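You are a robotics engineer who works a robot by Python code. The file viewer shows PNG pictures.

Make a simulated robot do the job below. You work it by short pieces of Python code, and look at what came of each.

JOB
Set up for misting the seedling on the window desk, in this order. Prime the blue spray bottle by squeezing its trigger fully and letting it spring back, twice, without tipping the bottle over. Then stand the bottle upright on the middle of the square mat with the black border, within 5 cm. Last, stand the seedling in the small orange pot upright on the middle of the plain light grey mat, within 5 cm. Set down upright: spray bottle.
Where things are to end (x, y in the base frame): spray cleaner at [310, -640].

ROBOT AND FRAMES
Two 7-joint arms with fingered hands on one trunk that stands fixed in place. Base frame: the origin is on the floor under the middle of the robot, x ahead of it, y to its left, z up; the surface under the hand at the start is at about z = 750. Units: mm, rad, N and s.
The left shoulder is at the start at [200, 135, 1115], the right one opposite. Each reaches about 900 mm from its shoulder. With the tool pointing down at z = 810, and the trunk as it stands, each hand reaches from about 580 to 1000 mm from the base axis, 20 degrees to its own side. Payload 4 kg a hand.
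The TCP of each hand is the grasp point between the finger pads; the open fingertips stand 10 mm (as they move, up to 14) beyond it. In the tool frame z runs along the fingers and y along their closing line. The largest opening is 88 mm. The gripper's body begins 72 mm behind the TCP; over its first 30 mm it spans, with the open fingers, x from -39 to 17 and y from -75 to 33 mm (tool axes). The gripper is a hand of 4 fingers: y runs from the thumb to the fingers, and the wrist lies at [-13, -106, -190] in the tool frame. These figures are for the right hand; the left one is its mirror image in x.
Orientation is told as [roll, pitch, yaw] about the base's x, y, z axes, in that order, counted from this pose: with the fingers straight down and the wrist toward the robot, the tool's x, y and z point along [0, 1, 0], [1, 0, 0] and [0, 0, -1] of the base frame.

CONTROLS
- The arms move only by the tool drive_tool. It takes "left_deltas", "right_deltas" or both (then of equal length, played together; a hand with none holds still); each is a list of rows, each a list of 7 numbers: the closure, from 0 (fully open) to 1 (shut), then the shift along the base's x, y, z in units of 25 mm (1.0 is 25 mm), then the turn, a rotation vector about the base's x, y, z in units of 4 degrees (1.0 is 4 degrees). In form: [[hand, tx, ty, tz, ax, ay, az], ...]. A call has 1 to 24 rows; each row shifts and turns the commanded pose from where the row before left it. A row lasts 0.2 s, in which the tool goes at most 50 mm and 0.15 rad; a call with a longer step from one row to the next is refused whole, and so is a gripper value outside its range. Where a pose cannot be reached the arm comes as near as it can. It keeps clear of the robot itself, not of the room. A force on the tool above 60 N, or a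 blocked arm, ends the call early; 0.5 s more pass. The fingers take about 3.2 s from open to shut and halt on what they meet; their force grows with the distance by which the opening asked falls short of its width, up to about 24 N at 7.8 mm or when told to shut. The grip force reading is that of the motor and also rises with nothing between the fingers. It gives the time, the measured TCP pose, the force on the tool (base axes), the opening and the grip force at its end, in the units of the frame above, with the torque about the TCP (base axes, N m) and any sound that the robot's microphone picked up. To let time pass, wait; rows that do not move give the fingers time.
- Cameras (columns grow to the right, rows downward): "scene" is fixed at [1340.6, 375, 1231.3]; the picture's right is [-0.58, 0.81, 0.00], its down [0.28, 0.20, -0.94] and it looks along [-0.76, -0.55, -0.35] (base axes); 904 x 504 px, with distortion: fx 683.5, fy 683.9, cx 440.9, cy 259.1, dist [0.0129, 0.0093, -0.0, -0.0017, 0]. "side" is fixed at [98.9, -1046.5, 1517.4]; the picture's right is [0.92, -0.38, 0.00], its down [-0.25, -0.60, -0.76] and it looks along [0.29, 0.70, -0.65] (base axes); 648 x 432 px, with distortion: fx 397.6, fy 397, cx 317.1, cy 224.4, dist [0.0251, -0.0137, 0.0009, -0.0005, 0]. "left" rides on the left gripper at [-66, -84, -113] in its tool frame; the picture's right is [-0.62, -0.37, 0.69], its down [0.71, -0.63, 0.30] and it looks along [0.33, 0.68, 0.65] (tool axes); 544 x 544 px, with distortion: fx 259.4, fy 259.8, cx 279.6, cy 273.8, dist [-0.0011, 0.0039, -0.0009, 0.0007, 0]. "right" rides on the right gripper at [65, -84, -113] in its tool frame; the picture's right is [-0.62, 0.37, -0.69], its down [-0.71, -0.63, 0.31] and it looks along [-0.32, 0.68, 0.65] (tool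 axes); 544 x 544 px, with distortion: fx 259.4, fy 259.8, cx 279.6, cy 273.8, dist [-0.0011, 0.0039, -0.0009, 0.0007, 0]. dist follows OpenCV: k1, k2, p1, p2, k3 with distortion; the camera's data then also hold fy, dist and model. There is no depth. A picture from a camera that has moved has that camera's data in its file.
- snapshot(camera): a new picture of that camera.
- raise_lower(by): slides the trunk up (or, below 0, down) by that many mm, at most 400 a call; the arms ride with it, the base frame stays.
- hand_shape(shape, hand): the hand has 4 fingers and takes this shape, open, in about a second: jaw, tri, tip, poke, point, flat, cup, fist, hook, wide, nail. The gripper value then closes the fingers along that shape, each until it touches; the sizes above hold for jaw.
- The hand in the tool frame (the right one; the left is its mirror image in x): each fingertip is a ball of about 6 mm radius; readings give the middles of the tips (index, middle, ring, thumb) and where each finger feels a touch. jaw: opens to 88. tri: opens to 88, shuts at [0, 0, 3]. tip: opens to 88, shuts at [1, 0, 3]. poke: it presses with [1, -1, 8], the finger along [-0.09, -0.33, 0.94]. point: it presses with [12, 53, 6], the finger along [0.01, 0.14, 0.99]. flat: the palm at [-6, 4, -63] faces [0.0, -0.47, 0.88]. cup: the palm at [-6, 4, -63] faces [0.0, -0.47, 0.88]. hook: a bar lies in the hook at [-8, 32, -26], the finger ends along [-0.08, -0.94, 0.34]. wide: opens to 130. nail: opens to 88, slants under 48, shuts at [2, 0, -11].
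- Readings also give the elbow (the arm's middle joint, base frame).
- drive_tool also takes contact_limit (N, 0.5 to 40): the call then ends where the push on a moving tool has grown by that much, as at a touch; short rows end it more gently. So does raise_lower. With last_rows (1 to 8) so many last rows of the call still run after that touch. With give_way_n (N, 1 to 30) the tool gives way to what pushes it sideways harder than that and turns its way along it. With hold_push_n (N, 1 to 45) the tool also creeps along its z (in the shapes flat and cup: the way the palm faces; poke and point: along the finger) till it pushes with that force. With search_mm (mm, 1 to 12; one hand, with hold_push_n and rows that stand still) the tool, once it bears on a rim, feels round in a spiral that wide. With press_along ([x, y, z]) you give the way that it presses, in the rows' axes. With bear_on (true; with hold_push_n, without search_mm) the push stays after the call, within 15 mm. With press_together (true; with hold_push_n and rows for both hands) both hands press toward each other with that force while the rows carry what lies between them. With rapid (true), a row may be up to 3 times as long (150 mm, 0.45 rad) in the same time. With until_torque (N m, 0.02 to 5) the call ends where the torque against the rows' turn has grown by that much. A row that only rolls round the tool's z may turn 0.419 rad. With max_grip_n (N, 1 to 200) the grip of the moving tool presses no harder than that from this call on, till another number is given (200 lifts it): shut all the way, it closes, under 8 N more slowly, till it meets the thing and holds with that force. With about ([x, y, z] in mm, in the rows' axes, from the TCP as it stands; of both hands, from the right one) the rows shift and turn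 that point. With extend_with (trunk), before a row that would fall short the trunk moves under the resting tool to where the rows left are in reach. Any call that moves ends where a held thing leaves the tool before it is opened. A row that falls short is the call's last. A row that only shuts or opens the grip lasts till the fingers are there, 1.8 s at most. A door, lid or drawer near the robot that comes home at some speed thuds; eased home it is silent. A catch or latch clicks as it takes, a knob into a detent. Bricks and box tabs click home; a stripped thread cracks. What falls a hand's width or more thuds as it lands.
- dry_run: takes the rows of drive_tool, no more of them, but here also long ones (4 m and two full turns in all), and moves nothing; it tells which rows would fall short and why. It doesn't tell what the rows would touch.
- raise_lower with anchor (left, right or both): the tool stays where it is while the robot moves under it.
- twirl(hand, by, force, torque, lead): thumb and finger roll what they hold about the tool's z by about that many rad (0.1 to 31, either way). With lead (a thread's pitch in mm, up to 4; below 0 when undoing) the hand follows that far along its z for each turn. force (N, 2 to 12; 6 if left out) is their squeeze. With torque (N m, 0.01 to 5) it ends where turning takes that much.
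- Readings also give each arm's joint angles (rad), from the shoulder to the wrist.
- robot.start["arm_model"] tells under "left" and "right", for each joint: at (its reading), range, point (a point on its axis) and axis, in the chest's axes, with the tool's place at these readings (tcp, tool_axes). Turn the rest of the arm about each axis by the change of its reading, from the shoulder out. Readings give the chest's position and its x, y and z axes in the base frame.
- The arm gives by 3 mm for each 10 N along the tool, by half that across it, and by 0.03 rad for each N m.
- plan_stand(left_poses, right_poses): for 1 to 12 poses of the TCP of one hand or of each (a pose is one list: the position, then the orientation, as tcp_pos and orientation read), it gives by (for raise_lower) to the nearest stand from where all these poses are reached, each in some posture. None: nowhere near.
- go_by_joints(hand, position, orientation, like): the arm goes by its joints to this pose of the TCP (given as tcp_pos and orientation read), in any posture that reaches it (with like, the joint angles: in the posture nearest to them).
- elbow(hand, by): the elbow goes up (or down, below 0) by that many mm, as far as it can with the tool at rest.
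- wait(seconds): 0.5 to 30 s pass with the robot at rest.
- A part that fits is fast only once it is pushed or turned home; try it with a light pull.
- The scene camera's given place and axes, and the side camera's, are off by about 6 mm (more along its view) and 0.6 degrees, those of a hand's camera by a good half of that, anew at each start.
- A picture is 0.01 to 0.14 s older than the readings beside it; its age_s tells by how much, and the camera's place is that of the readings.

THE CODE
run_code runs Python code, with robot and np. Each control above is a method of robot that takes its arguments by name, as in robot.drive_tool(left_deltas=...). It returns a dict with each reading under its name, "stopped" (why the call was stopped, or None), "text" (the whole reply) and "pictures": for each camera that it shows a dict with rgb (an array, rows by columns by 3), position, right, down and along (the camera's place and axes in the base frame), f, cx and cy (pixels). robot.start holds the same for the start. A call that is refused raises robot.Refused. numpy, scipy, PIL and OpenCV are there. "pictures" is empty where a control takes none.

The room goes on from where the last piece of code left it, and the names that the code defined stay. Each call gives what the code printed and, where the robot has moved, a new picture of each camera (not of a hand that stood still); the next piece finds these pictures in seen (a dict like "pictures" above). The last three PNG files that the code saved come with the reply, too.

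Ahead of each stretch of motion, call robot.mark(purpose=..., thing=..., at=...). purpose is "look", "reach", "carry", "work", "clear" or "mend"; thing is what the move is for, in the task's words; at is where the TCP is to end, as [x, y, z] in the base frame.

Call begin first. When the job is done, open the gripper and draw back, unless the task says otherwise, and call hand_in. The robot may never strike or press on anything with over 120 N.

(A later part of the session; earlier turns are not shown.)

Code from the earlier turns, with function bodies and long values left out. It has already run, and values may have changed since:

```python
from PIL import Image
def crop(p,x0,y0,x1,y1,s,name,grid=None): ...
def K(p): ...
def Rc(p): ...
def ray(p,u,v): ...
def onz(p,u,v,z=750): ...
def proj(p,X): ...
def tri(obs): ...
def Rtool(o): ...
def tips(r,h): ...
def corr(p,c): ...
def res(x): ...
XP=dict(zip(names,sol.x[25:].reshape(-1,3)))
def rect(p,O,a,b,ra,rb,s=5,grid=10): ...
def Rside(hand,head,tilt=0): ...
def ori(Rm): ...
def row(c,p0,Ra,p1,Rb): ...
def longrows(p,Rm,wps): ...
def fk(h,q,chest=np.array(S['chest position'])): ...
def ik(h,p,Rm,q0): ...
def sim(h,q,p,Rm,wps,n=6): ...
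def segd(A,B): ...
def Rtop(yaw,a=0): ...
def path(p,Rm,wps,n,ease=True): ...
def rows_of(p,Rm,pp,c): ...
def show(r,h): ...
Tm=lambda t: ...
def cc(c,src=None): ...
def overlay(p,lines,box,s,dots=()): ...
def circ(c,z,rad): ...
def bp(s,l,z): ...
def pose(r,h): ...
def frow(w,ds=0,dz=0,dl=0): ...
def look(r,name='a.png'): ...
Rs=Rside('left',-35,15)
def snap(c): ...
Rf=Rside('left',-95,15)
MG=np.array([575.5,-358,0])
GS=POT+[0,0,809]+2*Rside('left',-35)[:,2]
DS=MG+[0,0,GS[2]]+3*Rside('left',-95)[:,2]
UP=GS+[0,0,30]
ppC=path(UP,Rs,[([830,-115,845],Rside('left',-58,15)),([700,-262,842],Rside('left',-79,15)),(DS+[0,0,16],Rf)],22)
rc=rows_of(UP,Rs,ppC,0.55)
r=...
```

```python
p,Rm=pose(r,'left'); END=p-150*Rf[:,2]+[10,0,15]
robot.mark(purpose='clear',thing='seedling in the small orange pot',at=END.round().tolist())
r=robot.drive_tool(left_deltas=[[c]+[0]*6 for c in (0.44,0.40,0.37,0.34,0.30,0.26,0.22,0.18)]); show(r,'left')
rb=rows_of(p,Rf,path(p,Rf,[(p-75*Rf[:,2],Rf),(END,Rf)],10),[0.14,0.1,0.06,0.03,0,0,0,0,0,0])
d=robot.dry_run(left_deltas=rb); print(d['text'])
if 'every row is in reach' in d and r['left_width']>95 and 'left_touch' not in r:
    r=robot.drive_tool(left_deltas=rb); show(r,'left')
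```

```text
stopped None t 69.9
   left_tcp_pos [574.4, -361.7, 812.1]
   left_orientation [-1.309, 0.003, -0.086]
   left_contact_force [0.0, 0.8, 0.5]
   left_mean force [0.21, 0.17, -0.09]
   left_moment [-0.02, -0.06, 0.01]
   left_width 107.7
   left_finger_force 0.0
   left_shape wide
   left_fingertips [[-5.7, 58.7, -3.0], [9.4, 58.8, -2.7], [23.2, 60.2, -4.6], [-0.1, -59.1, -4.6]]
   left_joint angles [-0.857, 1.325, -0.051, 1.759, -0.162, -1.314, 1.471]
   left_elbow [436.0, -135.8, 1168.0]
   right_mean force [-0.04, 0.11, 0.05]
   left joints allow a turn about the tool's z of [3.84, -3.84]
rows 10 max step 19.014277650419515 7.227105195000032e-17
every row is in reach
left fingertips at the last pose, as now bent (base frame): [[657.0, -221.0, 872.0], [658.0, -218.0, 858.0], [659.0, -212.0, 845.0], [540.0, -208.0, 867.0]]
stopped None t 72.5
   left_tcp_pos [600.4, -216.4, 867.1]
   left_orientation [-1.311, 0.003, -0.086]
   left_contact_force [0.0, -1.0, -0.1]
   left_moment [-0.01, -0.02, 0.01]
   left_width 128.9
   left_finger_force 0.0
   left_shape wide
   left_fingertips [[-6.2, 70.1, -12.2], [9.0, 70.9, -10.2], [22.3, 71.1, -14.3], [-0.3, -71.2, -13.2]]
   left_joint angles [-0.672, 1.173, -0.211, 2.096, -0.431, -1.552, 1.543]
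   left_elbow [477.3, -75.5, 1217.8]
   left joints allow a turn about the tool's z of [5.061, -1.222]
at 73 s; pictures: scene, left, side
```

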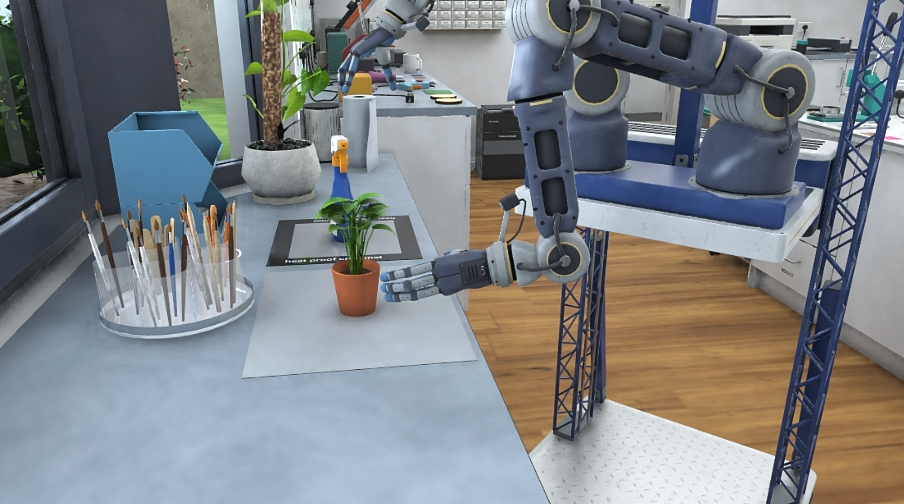

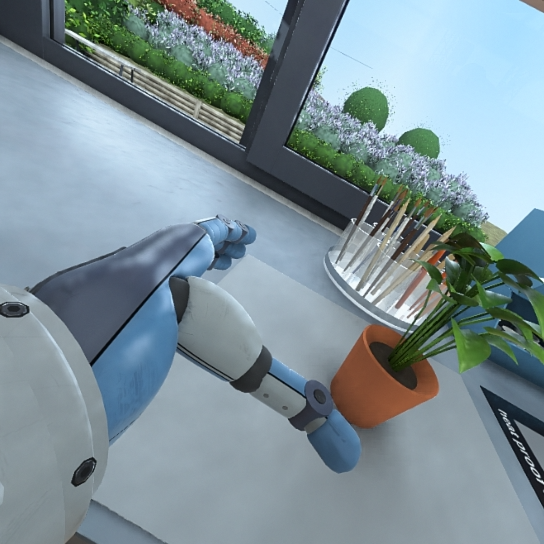

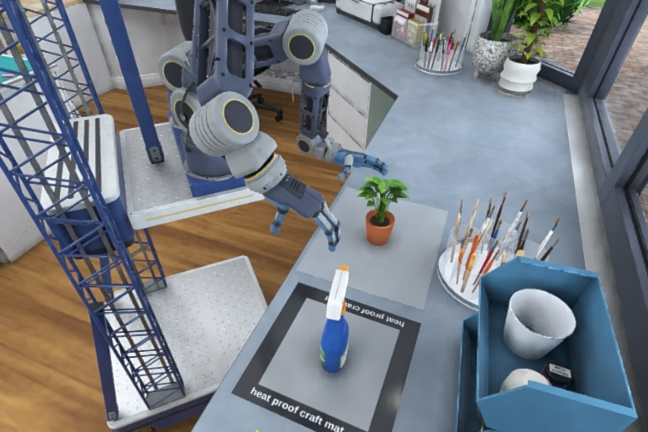

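```python
gm=np.mean([XP['g'+k] for k in 'ABCD'],0); bm=np.array([310,-640,753.])
ls=[circ(gm,753,50),circ(gm,831,39),circ(bm,753,50),circ(bm,915,16.3),circ(bm,933,16.3)]
a,b,c=snap('side'),snap('scene'),snap('right')
Image.fromarray(np.hstack([overlay(a,ls,(270,160,450,410),3),overlay(b,ls,(280,110,430,360),3),overlay(c,ls,(100,200,290,450),3)])).save('a.png')
print('pot rim',tri([(b,356,267),(a,380.5,219.5)]),'mat',gm)
print('bottle collar',tri([(b,340.5,162),(c,214,320)]))
```

```text
pot rim (array([ 569.2, -363. ,  826.5]), [[-1.8, 0.4], [-1.1, -0.4]]) mat [ 574.703 -357.77   753.016]
bottle collar (array([ 307. , -639.4,  921.4]), [[-0.3, -0.2], [-0.5, 0.3]])
at 73 s; pictures: a.png
```

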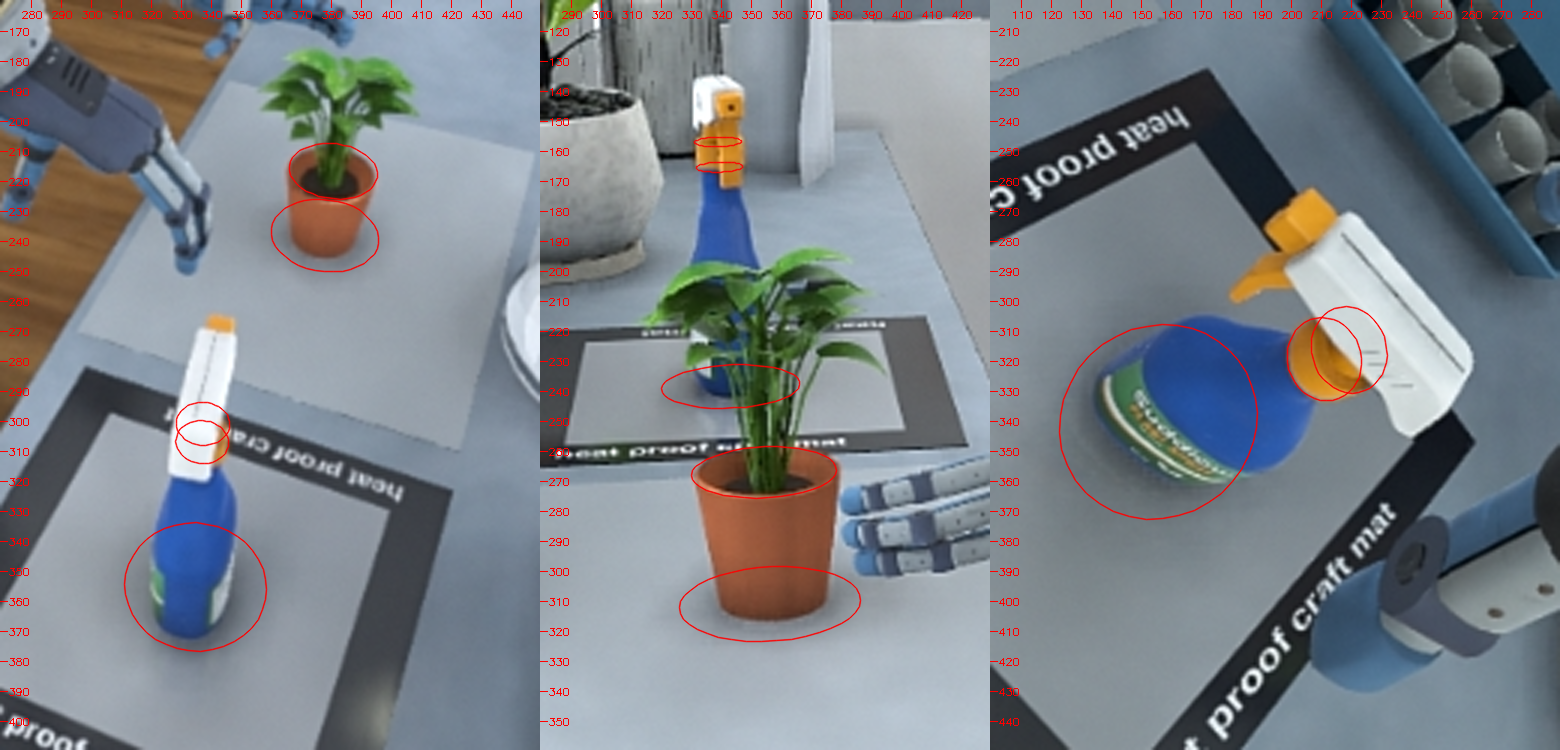

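Request:
hand_in()

```text
Handed in.
```

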